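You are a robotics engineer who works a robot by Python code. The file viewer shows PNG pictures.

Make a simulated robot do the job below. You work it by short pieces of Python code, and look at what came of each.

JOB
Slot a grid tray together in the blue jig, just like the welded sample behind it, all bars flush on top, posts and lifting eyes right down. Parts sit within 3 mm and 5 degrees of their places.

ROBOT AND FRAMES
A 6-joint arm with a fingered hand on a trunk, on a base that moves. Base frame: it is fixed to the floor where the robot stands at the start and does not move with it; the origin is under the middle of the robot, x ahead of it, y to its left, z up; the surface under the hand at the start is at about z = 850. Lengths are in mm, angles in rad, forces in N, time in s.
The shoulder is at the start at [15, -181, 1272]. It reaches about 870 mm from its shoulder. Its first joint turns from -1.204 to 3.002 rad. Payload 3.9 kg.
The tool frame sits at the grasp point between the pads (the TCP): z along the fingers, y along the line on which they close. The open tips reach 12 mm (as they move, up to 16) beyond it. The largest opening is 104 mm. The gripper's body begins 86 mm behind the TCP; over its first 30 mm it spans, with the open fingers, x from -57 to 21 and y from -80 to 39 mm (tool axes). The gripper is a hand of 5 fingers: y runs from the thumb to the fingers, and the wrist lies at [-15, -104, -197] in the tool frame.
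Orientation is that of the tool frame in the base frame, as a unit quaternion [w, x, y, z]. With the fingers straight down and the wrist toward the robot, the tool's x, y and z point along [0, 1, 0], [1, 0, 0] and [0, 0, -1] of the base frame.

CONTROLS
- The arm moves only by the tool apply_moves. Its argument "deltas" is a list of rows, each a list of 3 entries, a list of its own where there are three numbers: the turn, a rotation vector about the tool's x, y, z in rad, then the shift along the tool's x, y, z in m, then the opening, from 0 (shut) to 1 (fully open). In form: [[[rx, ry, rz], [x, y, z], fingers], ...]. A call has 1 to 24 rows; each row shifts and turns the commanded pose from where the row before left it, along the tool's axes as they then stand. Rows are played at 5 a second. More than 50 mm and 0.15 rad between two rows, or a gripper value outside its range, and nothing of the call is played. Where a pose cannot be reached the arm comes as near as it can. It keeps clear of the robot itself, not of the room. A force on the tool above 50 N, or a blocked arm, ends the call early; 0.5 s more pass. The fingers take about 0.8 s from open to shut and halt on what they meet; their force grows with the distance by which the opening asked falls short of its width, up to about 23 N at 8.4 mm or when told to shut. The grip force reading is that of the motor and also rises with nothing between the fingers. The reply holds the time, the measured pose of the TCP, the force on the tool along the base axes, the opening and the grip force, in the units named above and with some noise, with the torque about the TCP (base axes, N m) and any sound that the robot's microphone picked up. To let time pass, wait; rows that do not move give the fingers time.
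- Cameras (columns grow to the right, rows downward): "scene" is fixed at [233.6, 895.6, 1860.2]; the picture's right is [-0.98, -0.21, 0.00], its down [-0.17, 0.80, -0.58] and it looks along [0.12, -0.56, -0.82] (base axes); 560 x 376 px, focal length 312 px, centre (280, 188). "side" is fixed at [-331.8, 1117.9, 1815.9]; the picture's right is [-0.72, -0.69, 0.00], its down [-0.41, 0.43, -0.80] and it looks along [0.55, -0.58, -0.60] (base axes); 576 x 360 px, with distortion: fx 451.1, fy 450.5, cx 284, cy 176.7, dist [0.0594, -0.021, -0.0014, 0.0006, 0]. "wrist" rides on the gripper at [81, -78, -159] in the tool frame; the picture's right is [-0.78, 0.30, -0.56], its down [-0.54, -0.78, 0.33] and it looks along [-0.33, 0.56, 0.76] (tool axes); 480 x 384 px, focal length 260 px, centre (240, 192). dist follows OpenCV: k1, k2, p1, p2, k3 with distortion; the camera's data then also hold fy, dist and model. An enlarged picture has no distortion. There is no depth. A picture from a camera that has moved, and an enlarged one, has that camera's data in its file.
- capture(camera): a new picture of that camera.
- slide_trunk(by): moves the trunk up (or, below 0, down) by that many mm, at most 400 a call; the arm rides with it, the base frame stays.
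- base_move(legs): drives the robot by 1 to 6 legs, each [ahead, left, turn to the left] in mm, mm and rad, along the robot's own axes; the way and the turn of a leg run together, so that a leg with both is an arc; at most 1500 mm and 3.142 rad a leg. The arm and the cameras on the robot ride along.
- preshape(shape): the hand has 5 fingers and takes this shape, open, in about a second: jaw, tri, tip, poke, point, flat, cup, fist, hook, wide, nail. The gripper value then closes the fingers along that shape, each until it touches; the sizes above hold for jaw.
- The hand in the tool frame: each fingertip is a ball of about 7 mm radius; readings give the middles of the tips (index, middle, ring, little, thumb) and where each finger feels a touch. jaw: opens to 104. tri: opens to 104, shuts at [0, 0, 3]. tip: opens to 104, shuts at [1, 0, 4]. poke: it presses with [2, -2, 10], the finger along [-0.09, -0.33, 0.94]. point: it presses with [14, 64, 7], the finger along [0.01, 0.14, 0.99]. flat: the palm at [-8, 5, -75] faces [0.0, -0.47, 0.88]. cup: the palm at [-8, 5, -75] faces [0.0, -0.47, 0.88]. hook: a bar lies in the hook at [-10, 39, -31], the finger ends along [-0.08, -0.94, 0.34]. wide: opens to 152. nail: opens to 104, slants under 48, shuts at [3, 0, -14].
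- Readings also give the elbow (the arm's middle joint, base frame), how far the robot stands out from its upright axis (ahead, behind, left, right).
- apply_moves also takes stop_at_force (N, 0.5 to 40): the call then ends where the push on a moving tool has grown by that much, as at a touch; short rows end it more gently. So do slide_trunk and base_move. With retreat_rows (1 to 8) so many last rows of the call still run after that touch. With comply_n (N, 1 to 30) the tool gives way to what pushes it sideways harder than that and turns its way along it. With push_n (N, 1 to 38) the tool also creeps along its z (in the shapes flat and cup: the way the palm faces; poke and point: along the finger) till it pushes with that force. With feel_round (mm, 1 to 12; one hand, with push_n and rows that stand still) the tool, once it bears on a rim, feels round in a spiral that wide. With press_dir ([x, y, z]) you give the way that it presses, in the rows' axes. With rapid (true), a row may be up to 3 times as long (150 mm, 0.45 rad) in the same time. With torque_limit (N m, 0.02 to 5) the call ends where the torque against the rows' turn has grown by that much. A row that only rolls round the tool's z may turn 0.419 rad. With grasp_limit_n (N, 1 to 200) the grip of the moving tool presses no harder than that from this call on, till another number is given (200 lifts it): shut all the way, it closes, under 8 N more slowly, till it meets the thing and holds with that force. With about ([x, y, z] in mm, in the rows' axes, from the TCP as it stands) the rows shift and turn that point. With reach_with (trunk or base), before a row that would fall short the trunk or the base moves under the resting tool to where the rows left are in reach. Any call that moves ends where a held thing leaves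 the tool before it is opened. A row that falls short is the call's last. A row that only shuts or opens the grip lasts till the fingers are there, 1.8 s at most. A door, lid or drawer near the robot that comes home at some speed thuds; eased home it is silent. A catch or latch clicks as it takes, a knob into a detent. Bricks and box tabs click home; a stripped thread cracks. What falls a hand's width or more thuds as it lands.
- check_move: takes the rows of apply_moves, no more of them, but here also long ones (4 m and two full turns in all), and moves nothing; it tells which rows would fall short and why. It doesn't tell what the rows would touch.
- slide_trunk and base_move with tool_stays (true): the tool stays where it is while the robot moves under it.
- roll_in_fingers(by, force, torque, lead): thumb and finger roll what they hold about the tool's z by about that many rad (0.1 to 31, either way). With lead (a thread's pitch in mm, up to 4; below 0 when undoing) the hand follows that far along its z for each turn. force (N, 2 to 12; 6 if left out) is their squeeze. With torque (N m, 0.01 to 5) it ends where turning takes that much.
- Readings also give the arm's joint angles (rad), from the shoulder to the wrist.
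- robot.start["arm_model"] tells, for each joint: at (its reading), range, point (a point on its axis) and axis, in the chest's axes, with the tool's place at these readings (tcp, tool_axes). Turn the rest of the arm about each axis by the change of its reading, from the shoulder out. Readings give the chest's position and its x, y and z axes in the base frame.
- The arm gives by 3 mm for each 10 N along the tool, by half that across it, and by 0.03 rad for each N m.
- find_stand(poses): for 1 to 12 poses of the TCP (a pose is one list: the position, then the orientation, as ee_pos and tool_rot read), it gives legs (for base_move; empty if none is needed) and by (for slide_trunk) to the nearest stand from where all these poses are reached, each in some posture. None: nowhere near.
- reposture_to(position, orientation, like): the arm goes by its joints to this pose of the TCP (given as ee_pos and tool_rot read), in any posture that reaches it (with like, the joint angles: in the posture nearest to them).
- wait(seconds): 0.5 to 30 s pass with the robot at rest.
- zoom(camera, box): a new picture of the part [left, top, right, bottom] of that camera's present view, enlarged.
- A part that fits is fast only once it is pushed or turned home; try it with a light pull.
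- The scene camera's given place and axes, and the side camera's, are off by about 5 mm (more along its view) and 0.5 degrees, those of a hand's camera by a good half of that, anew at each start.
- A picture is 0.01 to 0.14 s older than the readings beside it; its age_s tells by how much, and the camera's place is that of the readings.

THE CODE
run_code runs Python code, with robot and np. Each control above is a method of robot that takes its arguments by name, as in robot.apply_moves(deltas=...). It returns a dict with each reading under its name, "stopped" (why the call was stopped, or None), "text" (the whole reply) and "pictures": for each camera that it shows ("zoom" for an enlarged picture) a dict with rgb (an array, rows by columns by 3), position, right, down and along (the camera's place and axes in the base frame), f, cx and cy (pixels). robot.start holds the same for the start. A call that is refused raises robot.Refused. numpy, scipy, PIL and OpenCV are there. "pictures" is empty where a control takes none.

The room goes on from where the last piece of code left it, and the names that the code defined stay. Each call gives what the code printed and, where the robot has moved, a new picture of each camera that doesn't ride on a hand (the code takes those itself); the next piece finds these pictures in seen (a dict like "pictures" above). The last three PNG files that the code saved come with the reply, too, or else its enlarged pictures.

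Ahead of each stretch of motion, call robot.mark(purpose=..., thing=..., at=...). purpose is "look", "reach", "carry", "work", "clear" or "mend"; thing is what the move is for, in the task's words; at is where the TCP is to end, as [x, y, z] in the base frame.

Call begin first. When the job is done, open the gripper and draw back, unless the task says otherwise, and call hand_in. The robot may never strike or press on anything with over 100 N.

Request:
begin()

```text
The code runs in /workdir/runs/start0.
t: 0.0
ee_pos: [604.1, -87.4, 1265.7]
tool_rot: [-0.001, 0.708, 0.707, 0.0]
force: [0.2, 0.3, 0.1]
ft_torque: [0.02, -0.05, 0.01]
gripper_width: 103.4
grasp_force: 0.0
shape: jaw
fingertips: [[5.9, 58.3, 2.9], [-10.9, 59.1, 4.1], [-28.0, 58.9, -0.1], [-42.9, 56.9, -19.5], [0.2, -59.3, 1.6]]
joint angles: [1.3, -0.339, 0.0, 1.344, -0.297, -1.99, 0.082]
elbow: [321.6, -71.5, 1211.7]
trunk travel left (down, up): [-375.0, 82.0]
robot x, y, heading: [2.3, -3.9, 0.001]
stands out: [680.0, 285.0, 284.0, 284.0]
chest position: [-22.6, -1.3, 1271.4]
chest axes: [[0.9998, 0.0, -0.0211], [0.0, 1.0, 0.0011], [0.0211, -0.0011, 0.9998]]
at 0 s; pictures: scene, side
```

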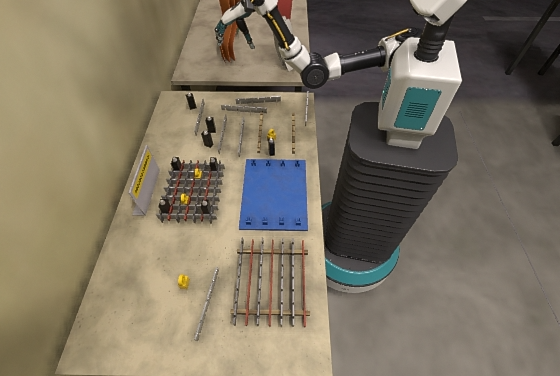

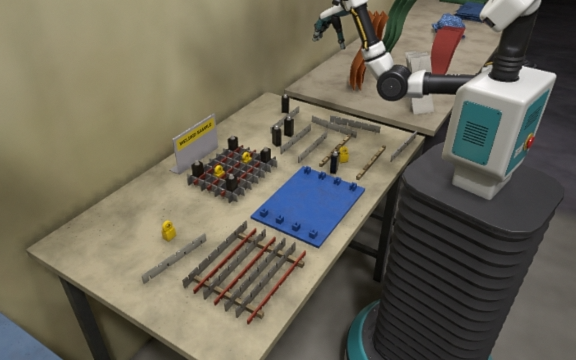

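```python
from PIL import Image
import json
print(robot.start.keys())
print(robot.start['arm_model'])
for k,v in robot.start['pictures'].items():
    print(k,{a:b for a,b in v.items() if a!='rgb'})
def save(p,name,s=1):
    im=Image.fromarray(p['rgb'])
    if s!=1: im=im.resize((int(im.width*s),int(im.height*s)),Image.LANCZOS)
    im.save(name)
Z={}
def zoom(cam,box,name,s=1):
    r=robot.zoom(camera=cam,box=box)
    p=r['pictures']['zoom']
    Z[name]=p
    save(p,name+'.png',s)
    print(name,p['rgb'].shape,{a:b for a,b in p.items() if a!='rgb'})
    return p
zoom('scene',[145,145,235,235],'s_sample')
zoom('scene',[175,80,325,170],'s_parts')
zoom('scene',[225,230,325,335],'s_rack')
```

```text
dict_keys(['stopped', 'text', 't', 'ee_pos', 'tool_rot', 'force', 'ft_torque', 'gripper_width', 'grasp_force', 'shape', 'fingertips', 'joint angles', 'elbow', 'trunk travel left (down, up)', 'robot x, y, heading', 'stands out', 'chest position', 'chest axes', 'pictures', 'arm_model'])
{'at': [1.30079, -0.3379, 0.0, 1.34303, -0.29653, -1.98933, 0.08186], 'range': [[-1.15192, 2.96706], [-0.40143, 2.56563], [0.0, 0.0], [0.03491, 2.51327], [-2.86234, 2.86234], [-2.00713, 2.00713], [-3.00197, 3.00197]], 'point': [[37.5, -110.2, 1.2], [37.5, -179.9, 1.2], [127.9, -147.0, -23.6], [346.5, -70.2, -52.8], [416.2, -53.2, 19.1], [515.6, -99.1, 204.2], [549.7, -99.2, 161.0]], 'axis': [[0.0, -1.0, 0.0011], [-0.2648, -0.0011, -0.9643], [0.0, 0.0, 0.0], [0.3197, -0.9436, -0.0867], [0.4634, 0.0758, 0.8829], [0.0643, -0.9966, 0.0519], [0.6192, -0.0009, -0.7852]], 'slides': [False, False, False, False, False, False, False], 'tcp': [624.4, -84.4, 9.3], 'tool_axes': [[0.0, 1.0, -0.0012], [0.9998, 0.0001, 0.0219], [0.0219, -0.0012, -0.9998]]}
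scene {'position': array([ 233.6,  895.6, 1860.2]), 'right': array([-0.9777, -0.2098,  0.    ]), 'down': array([-0.1715,  0.7991, -0.5763]), 'along': array([ 0.1209, -0.5634, -0.8173]), 'f': 312.1, 'cx': 280.0, 'cy': 188.0, 'age_s': 0.023}
wrist {'position': array([ 526.3,   -4.7, 1424.1]), 'right': array([ 0.2967, -0.7759,  0.5568]), 'down': array([-0.7771, -0.535 , -0.3314]), 'along': array([ 0.555 , -0.3344, -0.7618]), 'f': 260.1, 'cx': 240.0, 'cy': 192.0, 'age_s': 0.053}
side {'position': array([-331.8, 1117.9, 1815.9]), 'right': array([-0.7228, -0.691 ,  0.    ]), 'down': array([-0.4128,  0.4318, -0.802 ]), 'along': array([ 0.5542, -0.5797, -0.5973]), 'f': 451.1, 'cx': 284.0, 'cy': 176.7, 'fy': 450.5, 'dist': array([ 0.0594, -0.021 , -0.0014,  0.0006,  0.    ]), 'model': 'radial', 'age_s': 0.037}
s_sample (376, 560, 3) {'position': array([ 233.6,  895.6, 1860.2]), 'right': array([-0.9777, -0.2098,  0.    ]), 'down': array([-0.1715,  0.7991, -0.5763]), 'along': array([ 0.1209, -0.5634, -0.8173]), 'f': 1303.8, 'cx': 656.0, 'cy': 179.6, 'age_s': 0.023}
s_parts (376, 560, 3) {'position': array([ 233.6,  895.6, 1860.2]), 'right': array([-0.9777, -0.2098,  0.    ]), 'down': array([-0.1715,  0.7991, -0.5763]), 'along': array([ 0.1209, -0.5634, -0.8173]), 'f': 1165.1, 'cx': 392.0, 'cy': 423.2, 'age_s': 0.023}
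s_rack (376, 560, 3) {'position': array([ 233.6,  895.6, 1860.2]), 'right': array([-0.9777, -0.2098,  0.    ]), 'down': array([-0.1715,  0.7991, -0.5763]), 'along': array([ 0.1209, -0.5634, -0.8173]), 'f': 1117.5, 'cx': 297.9, 'cy': -150.4, 'age_s': 0.023}
at 0 s; pictures: s_sample.png, s_parts.png, s_rack.png
```

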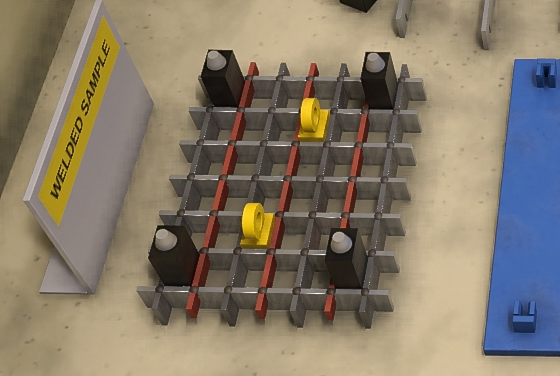

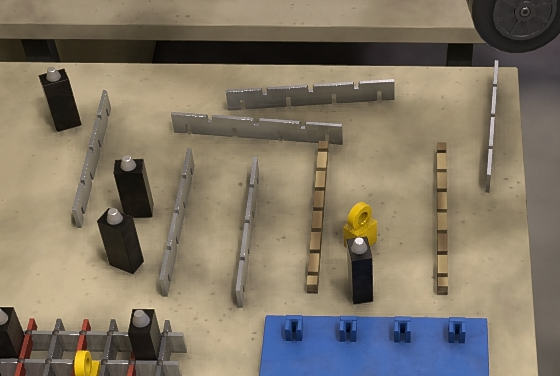

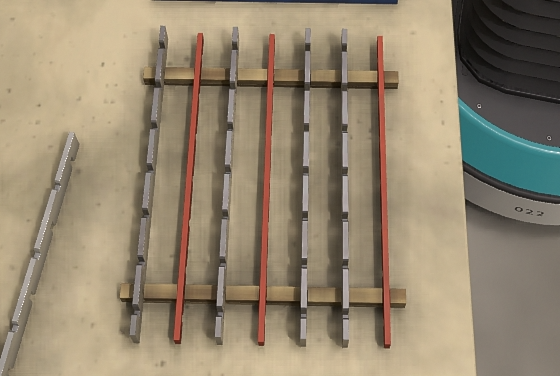

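```python
zoom('side',[180,135,285,205],'d_sample',2)
zoom('side',[175,215,315,325],'d_rack',2)
zoom('side',[265,85,425,185],'d_parts',2)
```

```text
d_sample (358, 576, 3) {'position': array([-331.8, 1117.9, 1815.9]), 'right': array([-0.7228, -0.691 ,  0.    ]), 'down': array([-0.4128,  0.4318, -0.802 ]), 'along': array([ 0.5542, -0.5797, -0.5973]), 'f': 2308.0, 'cx': 550.8, 'cy': 213.2, 'age_s': 0.037}
d_rack (358, 576, 3) {'position': array([-331.8, 1117.9, 1815.9]), 'right': array([-0.7228, -0.691 ,  0.    ]), 'down': array([-0.4128,  0.4318, -0.802 ]), 'along': array([ 0.5542, -0.5797, -0.5973]), 'f': 1476.1, 'cx': 414.9, 'cy': -125.3, 'age_s': 0.037}
d_parts (358, 576, 3) {'position': array([-331.8, 1117.9, 1815.9]), 'right': array([-0.7228, -0.691 ,  0.    ]), 'down': array([-0.4128,  0.4318, -0.802 ]), 'along': array([ 0.5542, -0.5797, -0.5973]), 'f': 1618.6, 'cx': 70.5, 'cy': 328.4, 'age_s': 0.037}
at 0 s; pictures: d_sample.png, d_rack.png, d_parts.png
```

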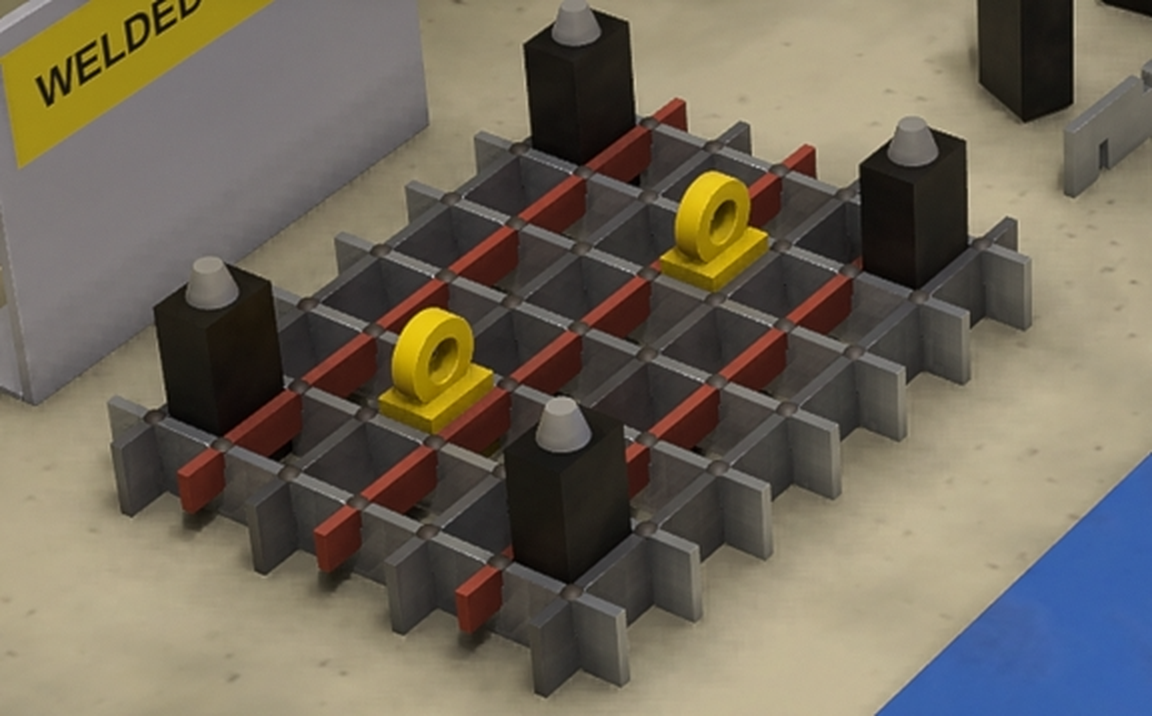

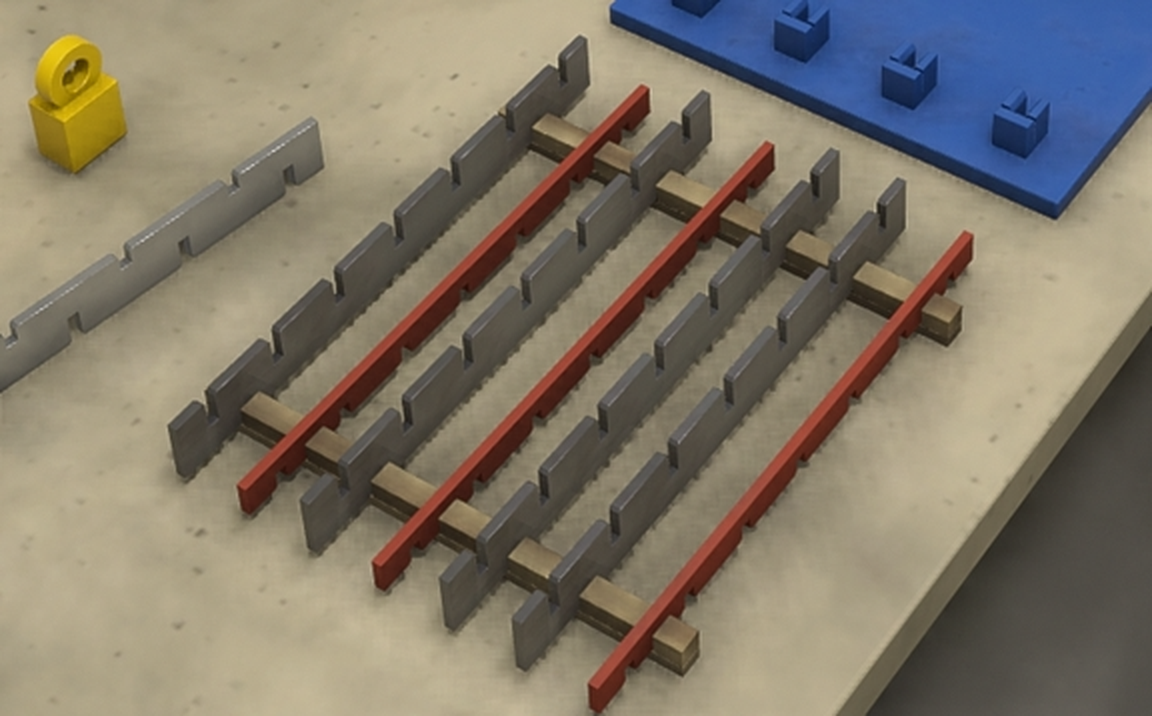

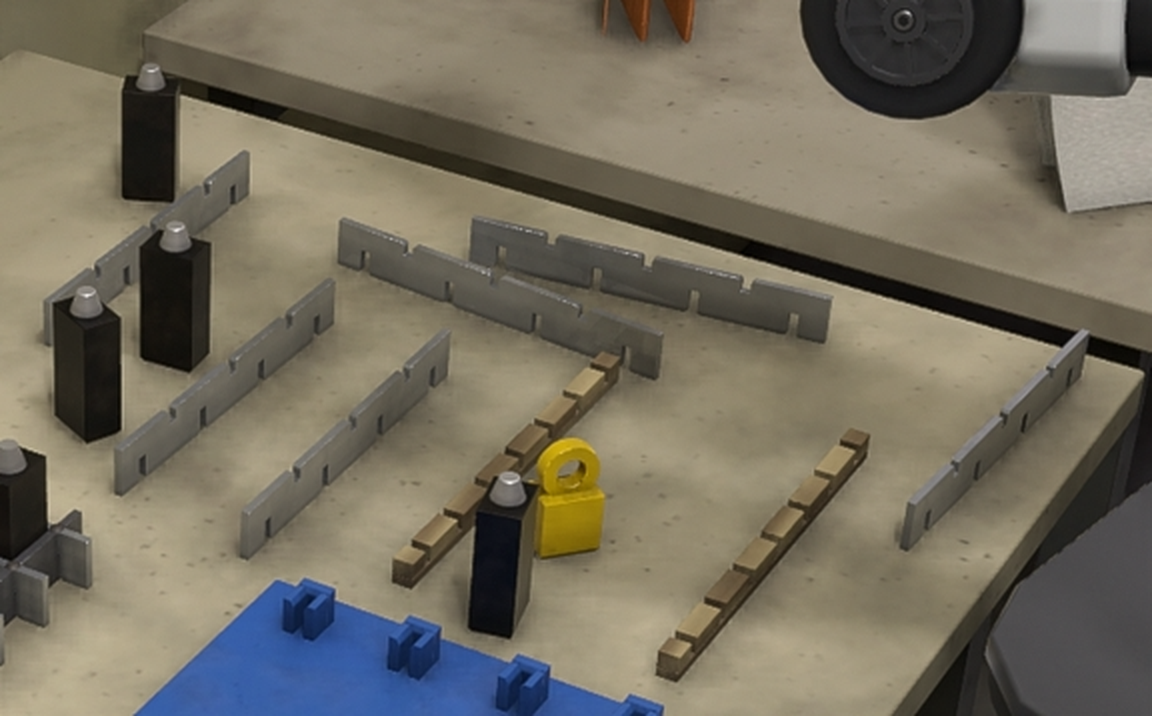

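```python
zoom('side',[245,160,370,250],'d_jig',2)
zoom('side',[130,210,230,290],'d_loose',2)
r=robot.capture(camera='wrist'); save(r['pictures']['wrist'],'w0.png',2)
```

```text
d_jig (358, 576, 3) {'position': array([-331.8, 1117.9, 1815.9]), 'right': array([-0.7228, -0.691 ,  0.    ]), 'down': array([-0.4128,  0.4318, -0.802 ]), 'along': array([ 0.5542, -0.5797, -0.5973]), 'f': 1796.5, 'cx': 194.6, 'cy': 66.3, 'age_s': 0.037}
d_loose (358, 576, 3) {'position': array([-331.8, 1117.9, 1815.9]), 'right': array([-0.7228, -0.691 ,  0.    ]), 'down': array([-0.4128,  0.4318, -0.802 ]), 'along': array([ 0.5542, -0.5797, -0.5973]), 'f': 2022.5, 'cx': 751.8, 'cy': -148.9, 'age_s': 0.037}
at 0 s; pictures: d_jig.png, d_loose.png, w0.png
```

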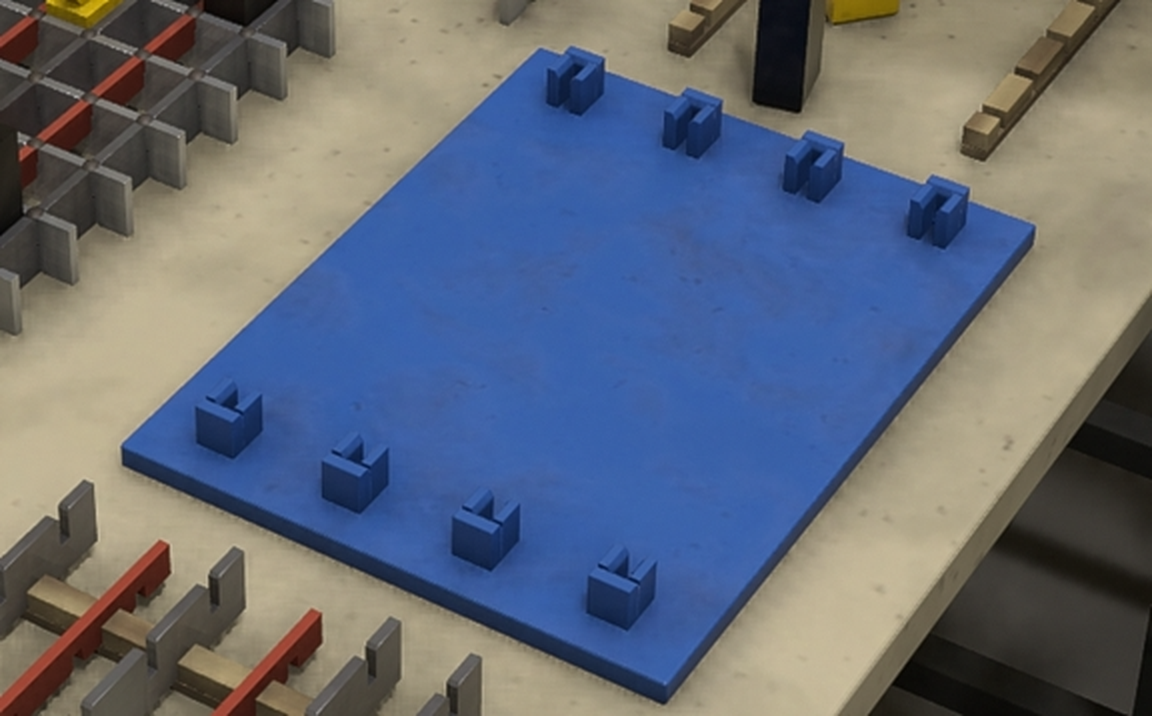

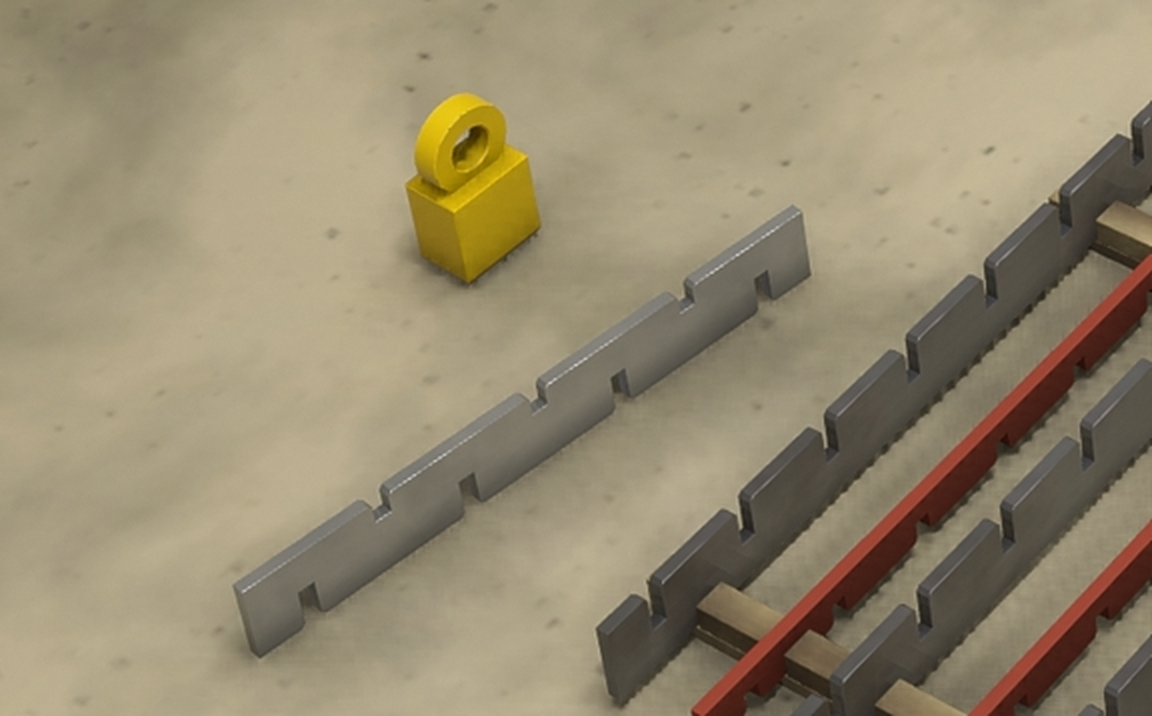

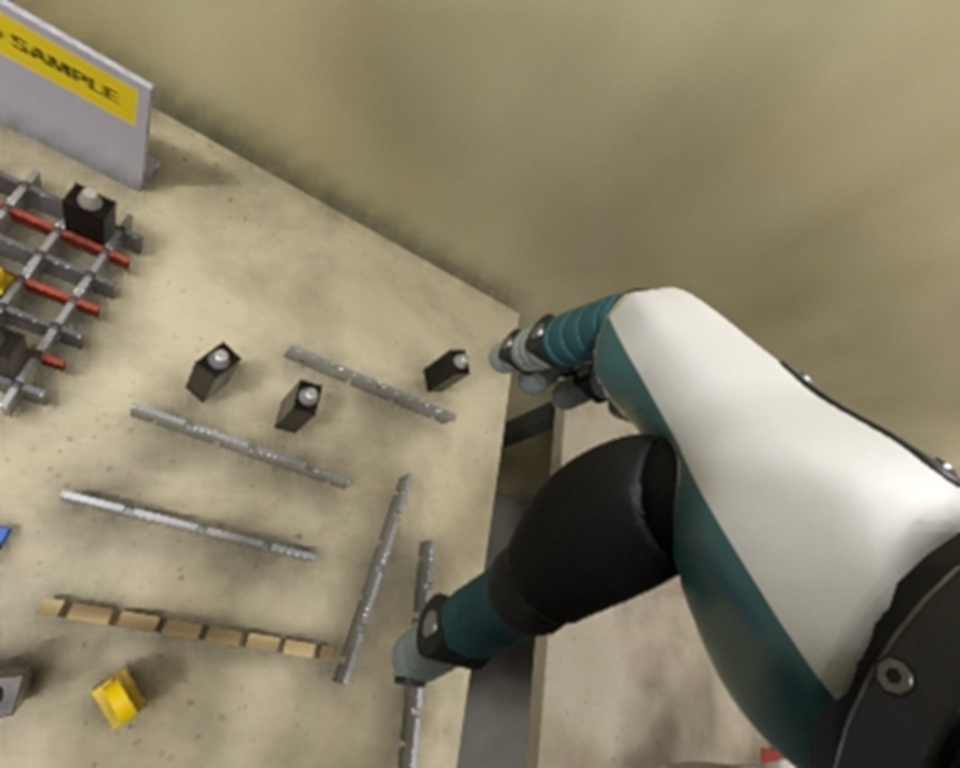

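```python
import cv2, time, pickle
from scipy.spatial.transform import Rotation as Rot
from scipy.optimize import least_squares
np.set_printoptions(precision=3,suppress=True,linewidth=160)
def mosaic(cam,box,S=6):
    # returns undistorted pinhole mosaic with scale S
    base=robot.start['pictures'][cam]
    H,W=base['rgb'].shape[:2]
    tw,th=W/S,H/S
    l,t,rr,b=box
    nx=int(np.ceil((rr-l)/(tw-6))); ny=int(np.ceil((b-t)/(th-6)))
    F=base['f']*S
    ow,oh=int((rr-l)*S),int((b-t)*S)
    cx=(base['cx']-l)*S; cy=(base['cy']-t)*S
    out=np.zeros((oh,ow,3),np.float32); wt=np.zeros((oh,ow),np.float32)
    for j in range(ny):
        for i in range(nx):
            x0=l-2+i*(tw-6); y0=t-2+j*(th-6)
            x0=min(max(x0,0),W-tw); y0=min(max(y0,0),H-th)
            bx=[int(round(x0)),int(round(y0)),int(round(x0+tw)),int(round(y0+th))]
            p=robot.zoom(camera=cam,box=bx)['pictures']['zoom']
            s=F/p['f']
            # pixel centres at +0.5 convention
            M=np.array([[s,0,cx-s*p['cx']+0.5*s-0.5],[0,s,cy-s*p['cy']+0.5*s-0.5]])
            h,w=p['rgb'].shape[:2]
            m=np.minimum(np.minimum(np.arange(w),np.arange(w)[::-1])[None,:],np.minimum(np.arange(h),np.arange(h)[::-1])[:,None]).astype(np.float32)
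            m=np.clip(m-1,0,20)
            im=cv2.warpAffine(p['rgb'].astype(np.float32),M,(ow,oh),flags=cv2.INTER_CUBIC)
            mm=cv2.warpAffine(m,M,(ow,oh))
            out+=im*mm[...,None]; wt+=mm
    out=np.clip(out/np.maximum(wt,1e-6)[...,None],0,255).astype(np.uint8)
    return dict(rgb=out,position=p['position'],right=p['right'],down=p['down'],along=p['along'],f=F,cx=cx,cy=cy,cam=cam)
t0=time.time()
MS=mosaic('scene',[120,80,330,350]); print(time.time()-t0)
MD=mosaic('side',[130,85,430,330]); print(time.time()-t0)
save(MS,'MS.png'); save(MD,'MD.png')
print(MS['rgb'].shape, MD['rgb'].shape)
```

```text
8.24434208869934
21.68881893157959
(1620, 1260, 3) (1470, 1800, 3)
at 0 s; pictures: MS.png, MD.png
```

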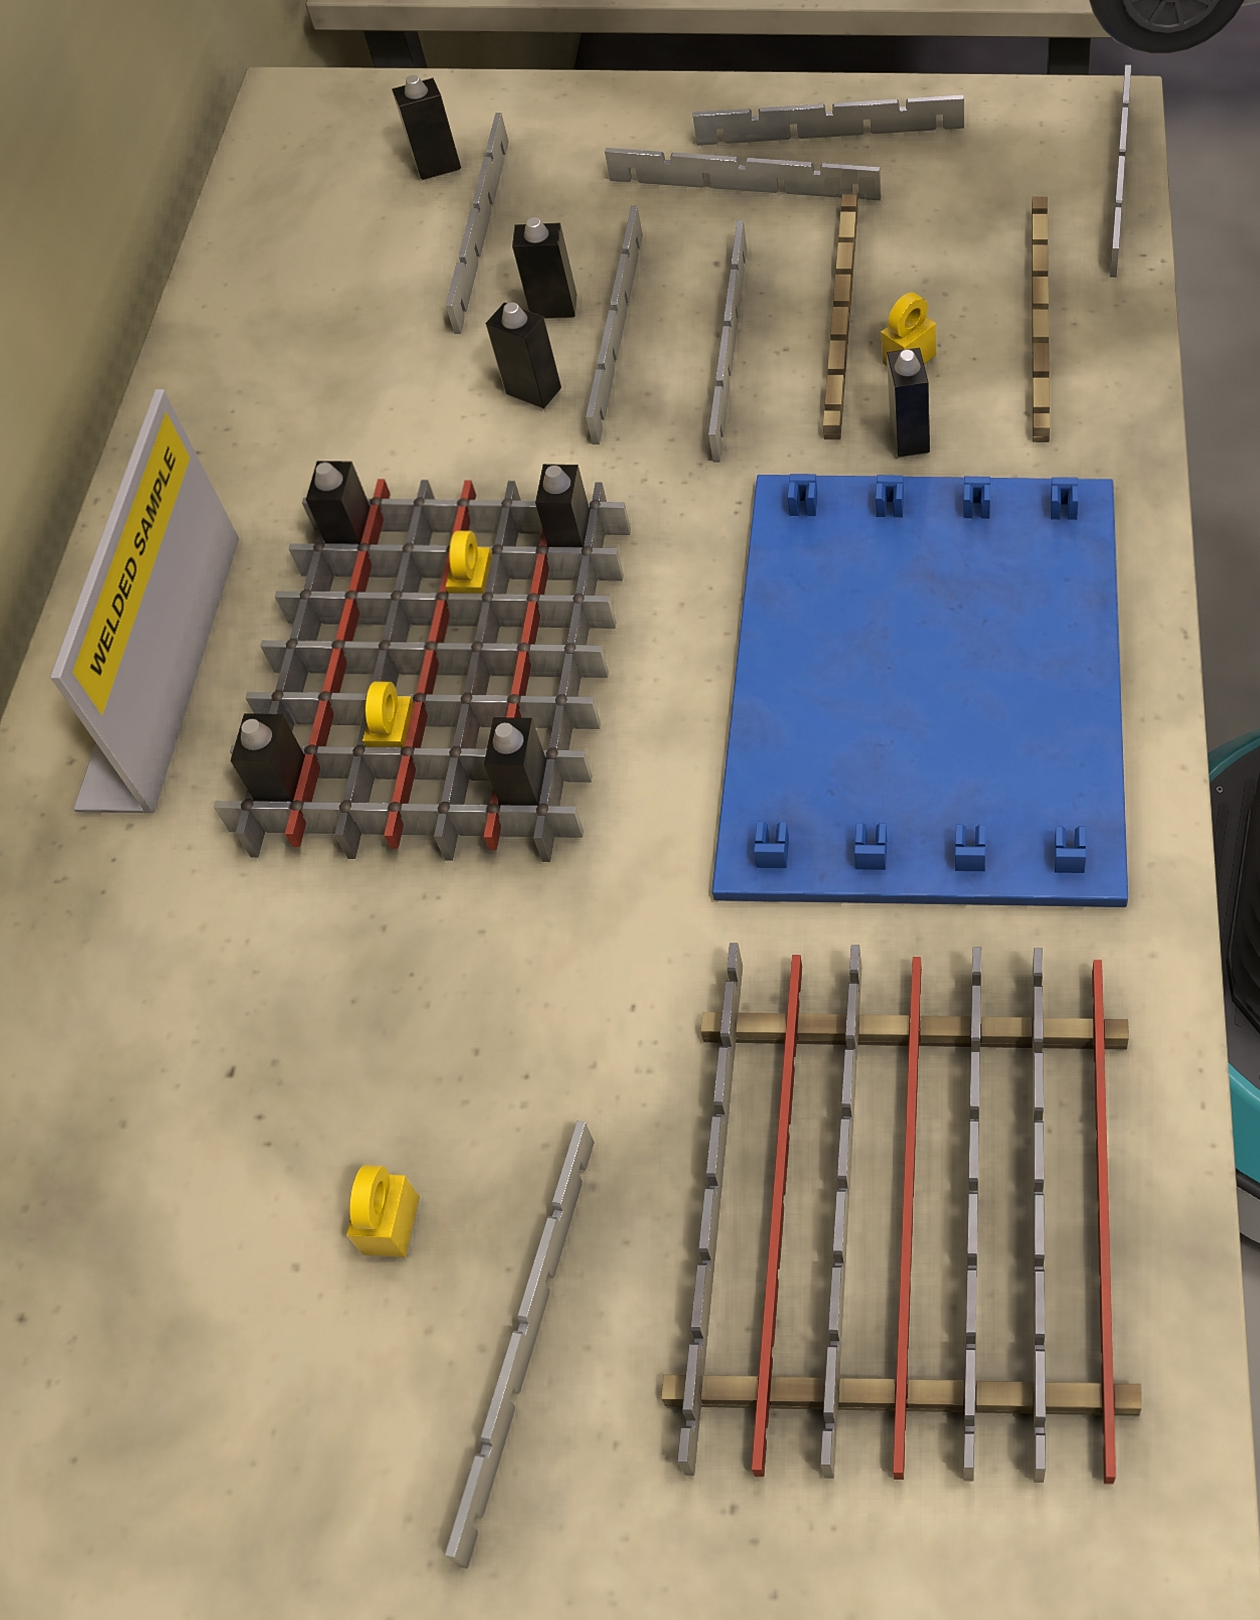

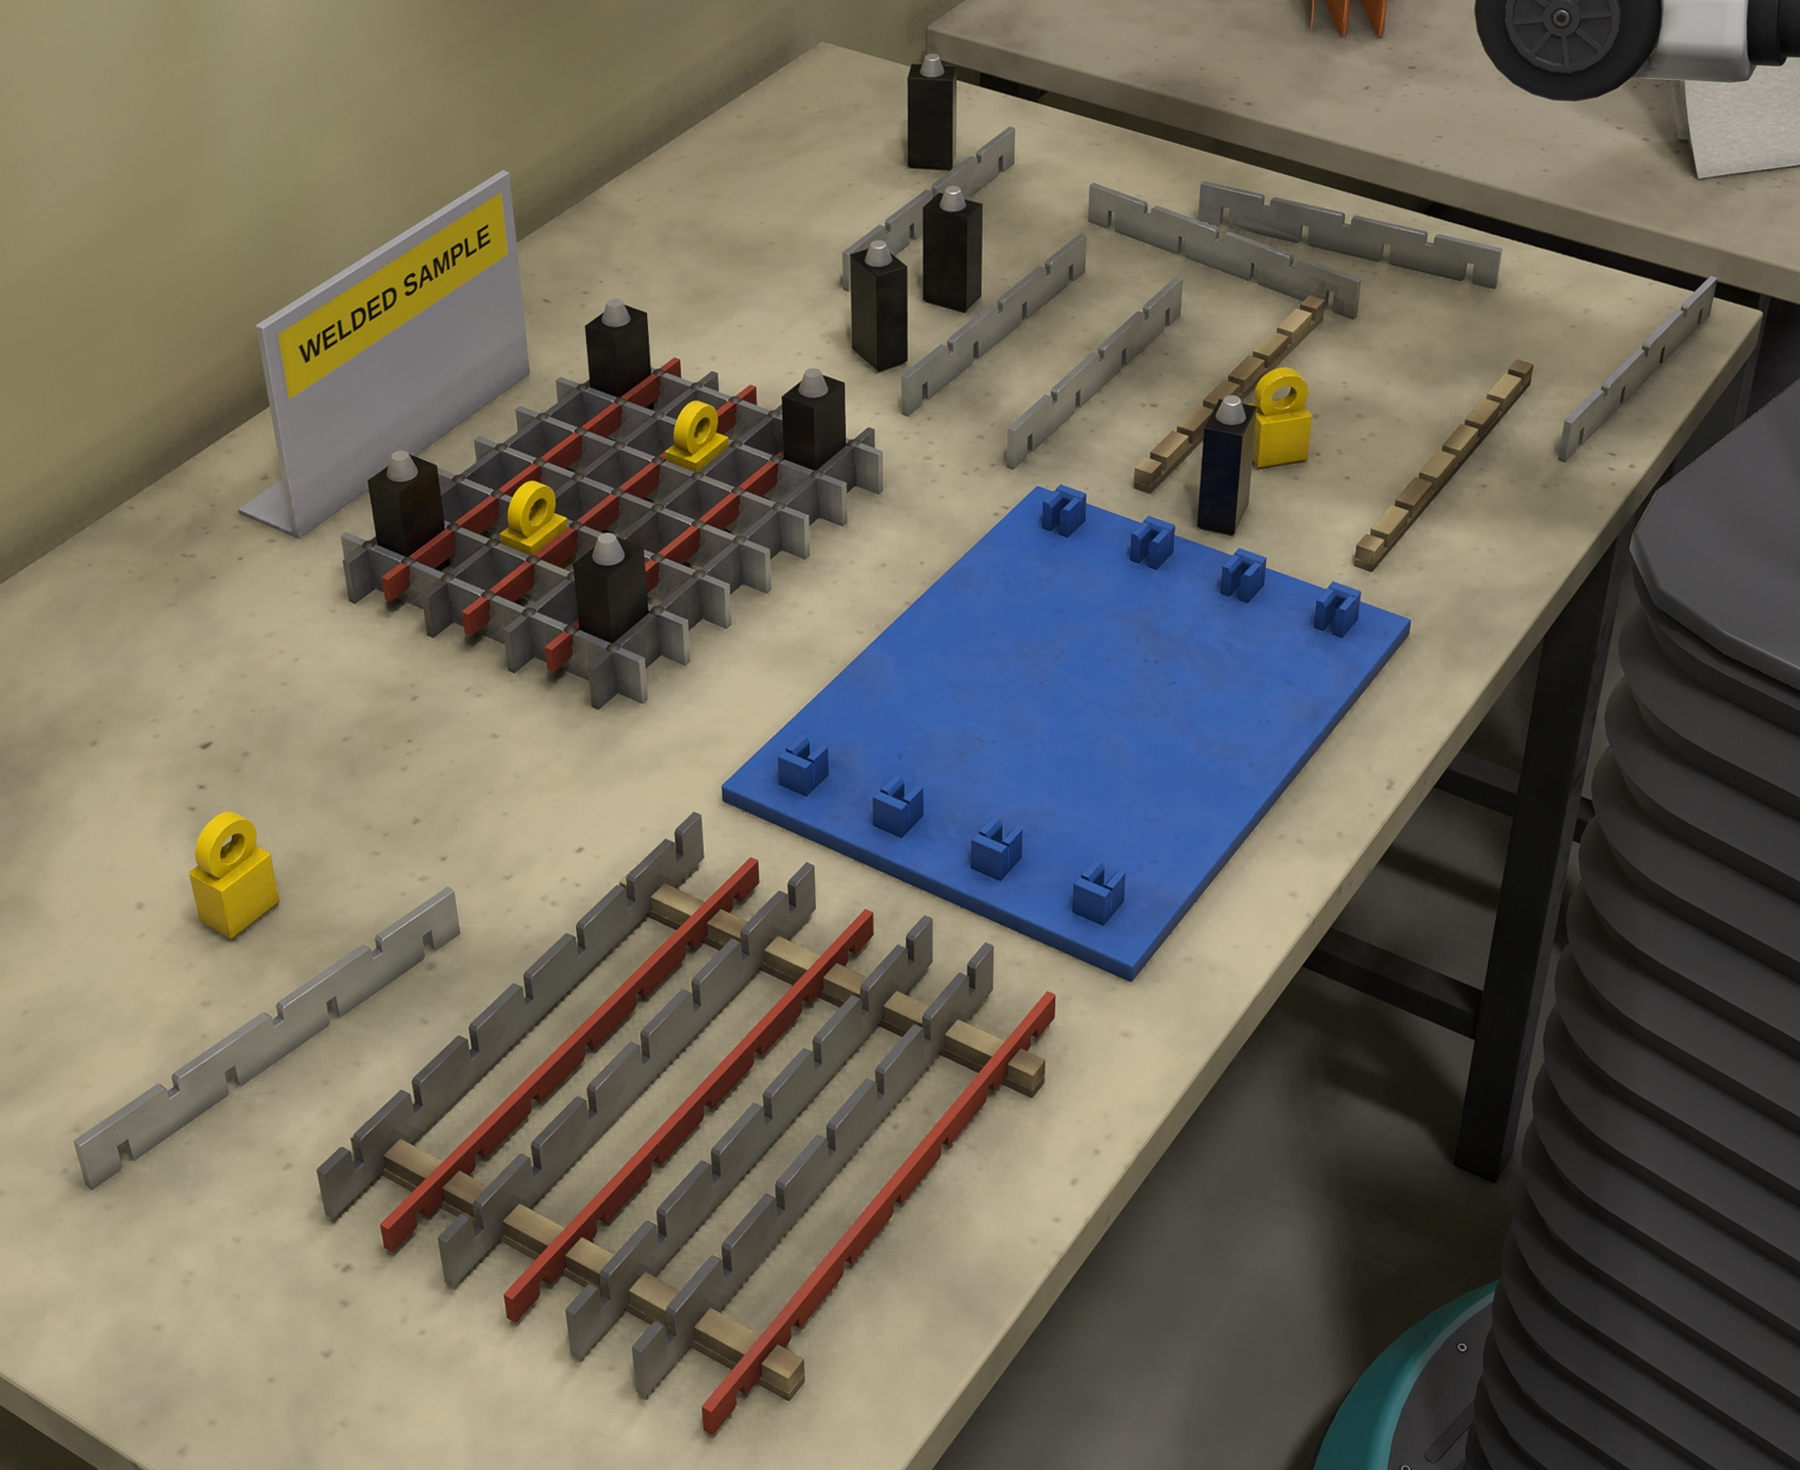

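```python
def camR(c):
    R=np.array([c['right'],c['down'],c['along']],float)
    u,s,vt=np.linalg.svd(R); return u@vt
def proj(c,P):
    P=np.atleast_2d(np.asarray(P,float)); q=(P-c['position'])@camR(c).T
    return np.stack([c['cx']+c['f']*q[:,0]/q[:,2],c['cy']+c['f']*q[:,1]/q[:,2]],1)
def ray(c,uv):
    d=camR(c).T@np.array([(uv[0]-c['cx'])/c['f'],(uv[1]-c['cy'])/c['f'],1.]); return d/np.linalg.norm(d)
def onz(c,uv,z):
    d=ray(c,uv); return c['position']+d*(z-c['position'][2])/d[2]
def tri(*obs):
    A=np.zeros((3,3));b=np.zeros(3)
    for c,uv in obs:
        d=ray(c,uv); M=np.eye(3)-np.outer(d,d); A+=M; b+=M@c['position']
    P=np.linalg.solve(A,b)
    return P,[ (proj(c,P)[0]-uv).round(1) for c,uv in obs]
pts={'jig_fr':((758,475),(1035,486)),'jig_nr':((1112,480),(1410,620)),'jig_nl':((1127,899),(1132,966)),'jig_fl':((713,893),(722,787)),
'tab_f':((248,67),(822,42)),'tab_n':((1161,76),(1761,312)),
'postA':((415,79),(932,58)),'postB':((535,222),(952,190)),'postC':((513,307),(878,245)),'postD':((907,354),(1231,400)),
'sp1':((324,468),(614,304)),'sp2':((553,470),(812,374)),'sp3':((506,729),(607,539)),'sp4':((251,725),(400,456)),
'red1a':((797,956),(755,860)),'red1b':((758,1470),(385,1228)),'red3a':((1097,961),(1050,994)),'red3b':((1109,1477),(708,1411)),
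'd1a':((734,944),(697,814)),'d1b':((684,1457),(322,1171)),'d4a':((1038,949),(988,944)),'d4b':((1039,1466),(638,1359)),
'c7a':((582,1123),(451,889)),'c7b':((452,1553),(77,1143)),
'sign':((161,391),(506,172)),'sign2':((58,677),(262,327))}
for k,(a,b) in pts.items():
    print(k,*tri((MS,np.array(a)),(MD,np.array(b))))
MW0=mosaic('wrist',[0,0,300,384],4); save(MW0,'MW0.png')
```

```text
jig_fr [550.692  94.372 861.111] [array([-1.5,  2.6]), array([ 2.6, -2.1])]
jig_nr [308.293  44.936 859.942] [array([-0.8,  1.4]), array([ 1.5, -1.3])]
jig_nl [245.878 364.997 859.426] [array([-0.7,  1.2]), array([ 1.4, -0.9])]
jig_fl [489.4   412.519 857.531] [array([-1.1,  1.7]), array([ 2. , -1.1])]
tab_f [1101.047 -264.497  845.179] [array([-1.1,  2.2]), array([ 1.9, -1.7])]
tab_n [ 341.598 -409.623  849.893] [array([-0.8,  1.8]), array([ 1.7, -1.8])]
postA [ 891.907 -173.224  935.887] [array([-1.5,  3.1]), array([ 2.6, -2.5])]
postB [747.692 -40.605 936.345] [array([-1.4,  2.8]), array([ 2.6, -2.2])]
postC [734.586  42.606 934.726] [array([-1.6,  3. ]), array([ 2.8, -2.3])]
postD [457.257  28.839 935.3  ] [array([-1.2,  2.4]), array([ 2.3, -2. ])]
sp1 [805.942 204.82  931.725] [array([-1.9,  2.9]), array([ 3.1, -2. ])]
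sp2 [659.82  175.182 931.544] [array([-1.9,  3.1]), array([ 3.1, -2.3])]
sp3 [619.756 371.905 933.512] [array([-2.1,  3. ]), array([ 3.3, -1.9])]
sp4 [768.6   399.598 931.465] [array([-2.3,  2.9]), array([ 3.4, -1.6])]
red1a [427.331 446.744 868.185] [array([-1.1,  1.6]), array([ 1.9, -1.1])]
red1b [373.989 720.456 868.364] [array([-1.2,  1.9]), array([ 2.2, -0.9])]
red3a [256.447 413.699 868.996] [array([-1. ,  1.6]), array([ 1.9, -1.2])]
red3b [203.35  686.241 866.587] [array([-0.4,  0.7]), array([ 0.9, -0.4])]
d1a [461.912 453.775 882.645] [array([-1.3,  1.9]), array([ 2.2, -1.3])]
d1b [409.398 725.32  881.724] [array([-2.1,  3.1]), array([ 3.7, -1.5])]
d4a [290.413 420.973 884.439] [array([-1.1,  1.7]), array([ 2. , -1.3])]
d4b [238.587 691.254 874.006] [array([-1.8,  3.1]), array([ 3.7, -1.8])]
c7a [514.438 571.727 876.735] [array([-1.3,  1.8]), array([ 2.1, -1. ])]
c7b [506.689 789.205 875.833] [array([-2.6,  3.5]), array([ 4.1, -1.3])]
sign [891.336 214.329 995.802] [array([-1.6,  2.4]), array([ 2.4, -1.5])]
sign2 [851.513 425.706 994.23 ] [array([-2.1,  2.4]), array([ 2.8, -1.2])]
at 0 s; pictures: MW0.png
```

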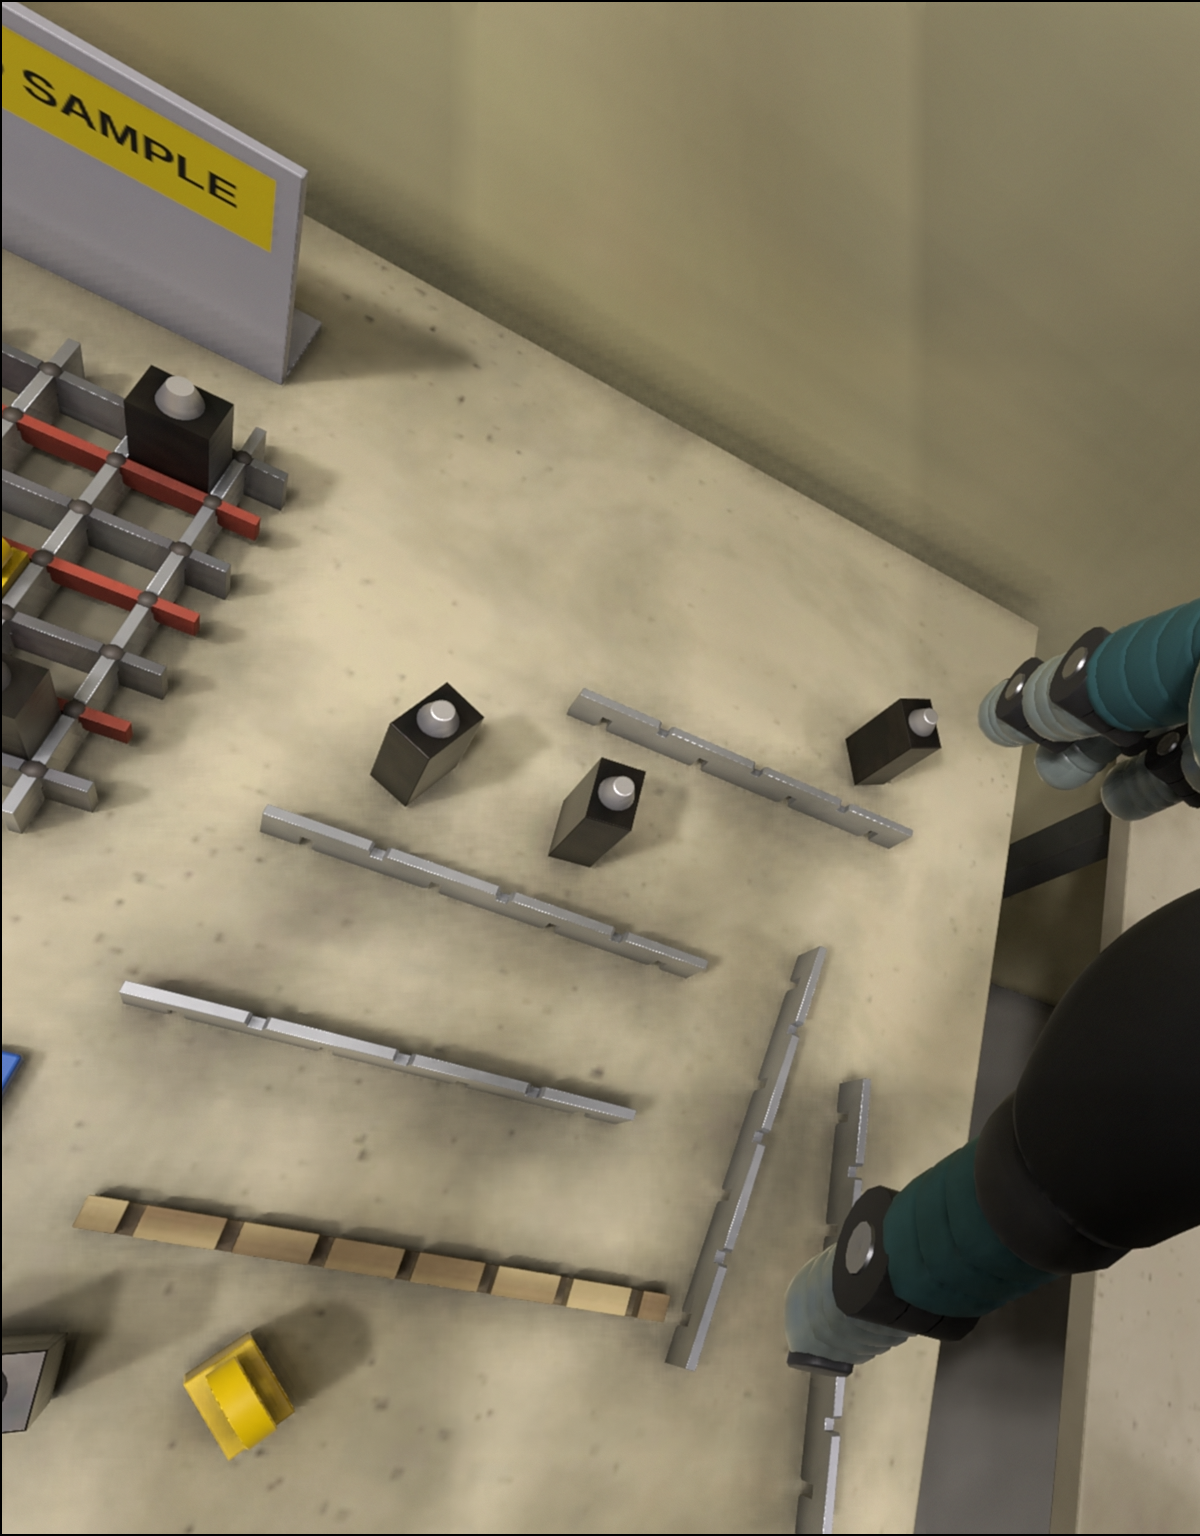

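```python
def crop(c,box,name,s=3,grid=0):
    im=Image.fromarray(c['rgb']).crop(box); im=im.resize((im.width*s,im.height*s),Image.BICUBIC)
    if grid:
        from PIL import ImageDraw
        d=ImageDraw.Draw(im)
        for x in range((box[0]//grid+1)*grid,box[2],grid):
            d.line([((x-box[0])*s,0),((x-box[0])*s,8)],fill=(255,0,0)); d.text(((x-box[0])*s+2,8),str(x),fill=(255,0,0))
        for y in range((box[1]//grid+1)*grid,box[3],grid):
            d.line([(0,(y-box[1])*s),(8,(y-box[1])*s)],fill=(255,0,0)); d.text((10,(y-box[1])*s-4),str(y),fill=(255,0,0))
    im.save(name)
crop(MS,(740,800,1020,1060),'a.png',5,20)
crop(MD,(860,760,1140,1020),'b.png',5,20)
crop(MD,(1020,470,1300,630),'c.png',5,20)
```

```text
at 0 s; pictures: a.png, b.png, c.png
```

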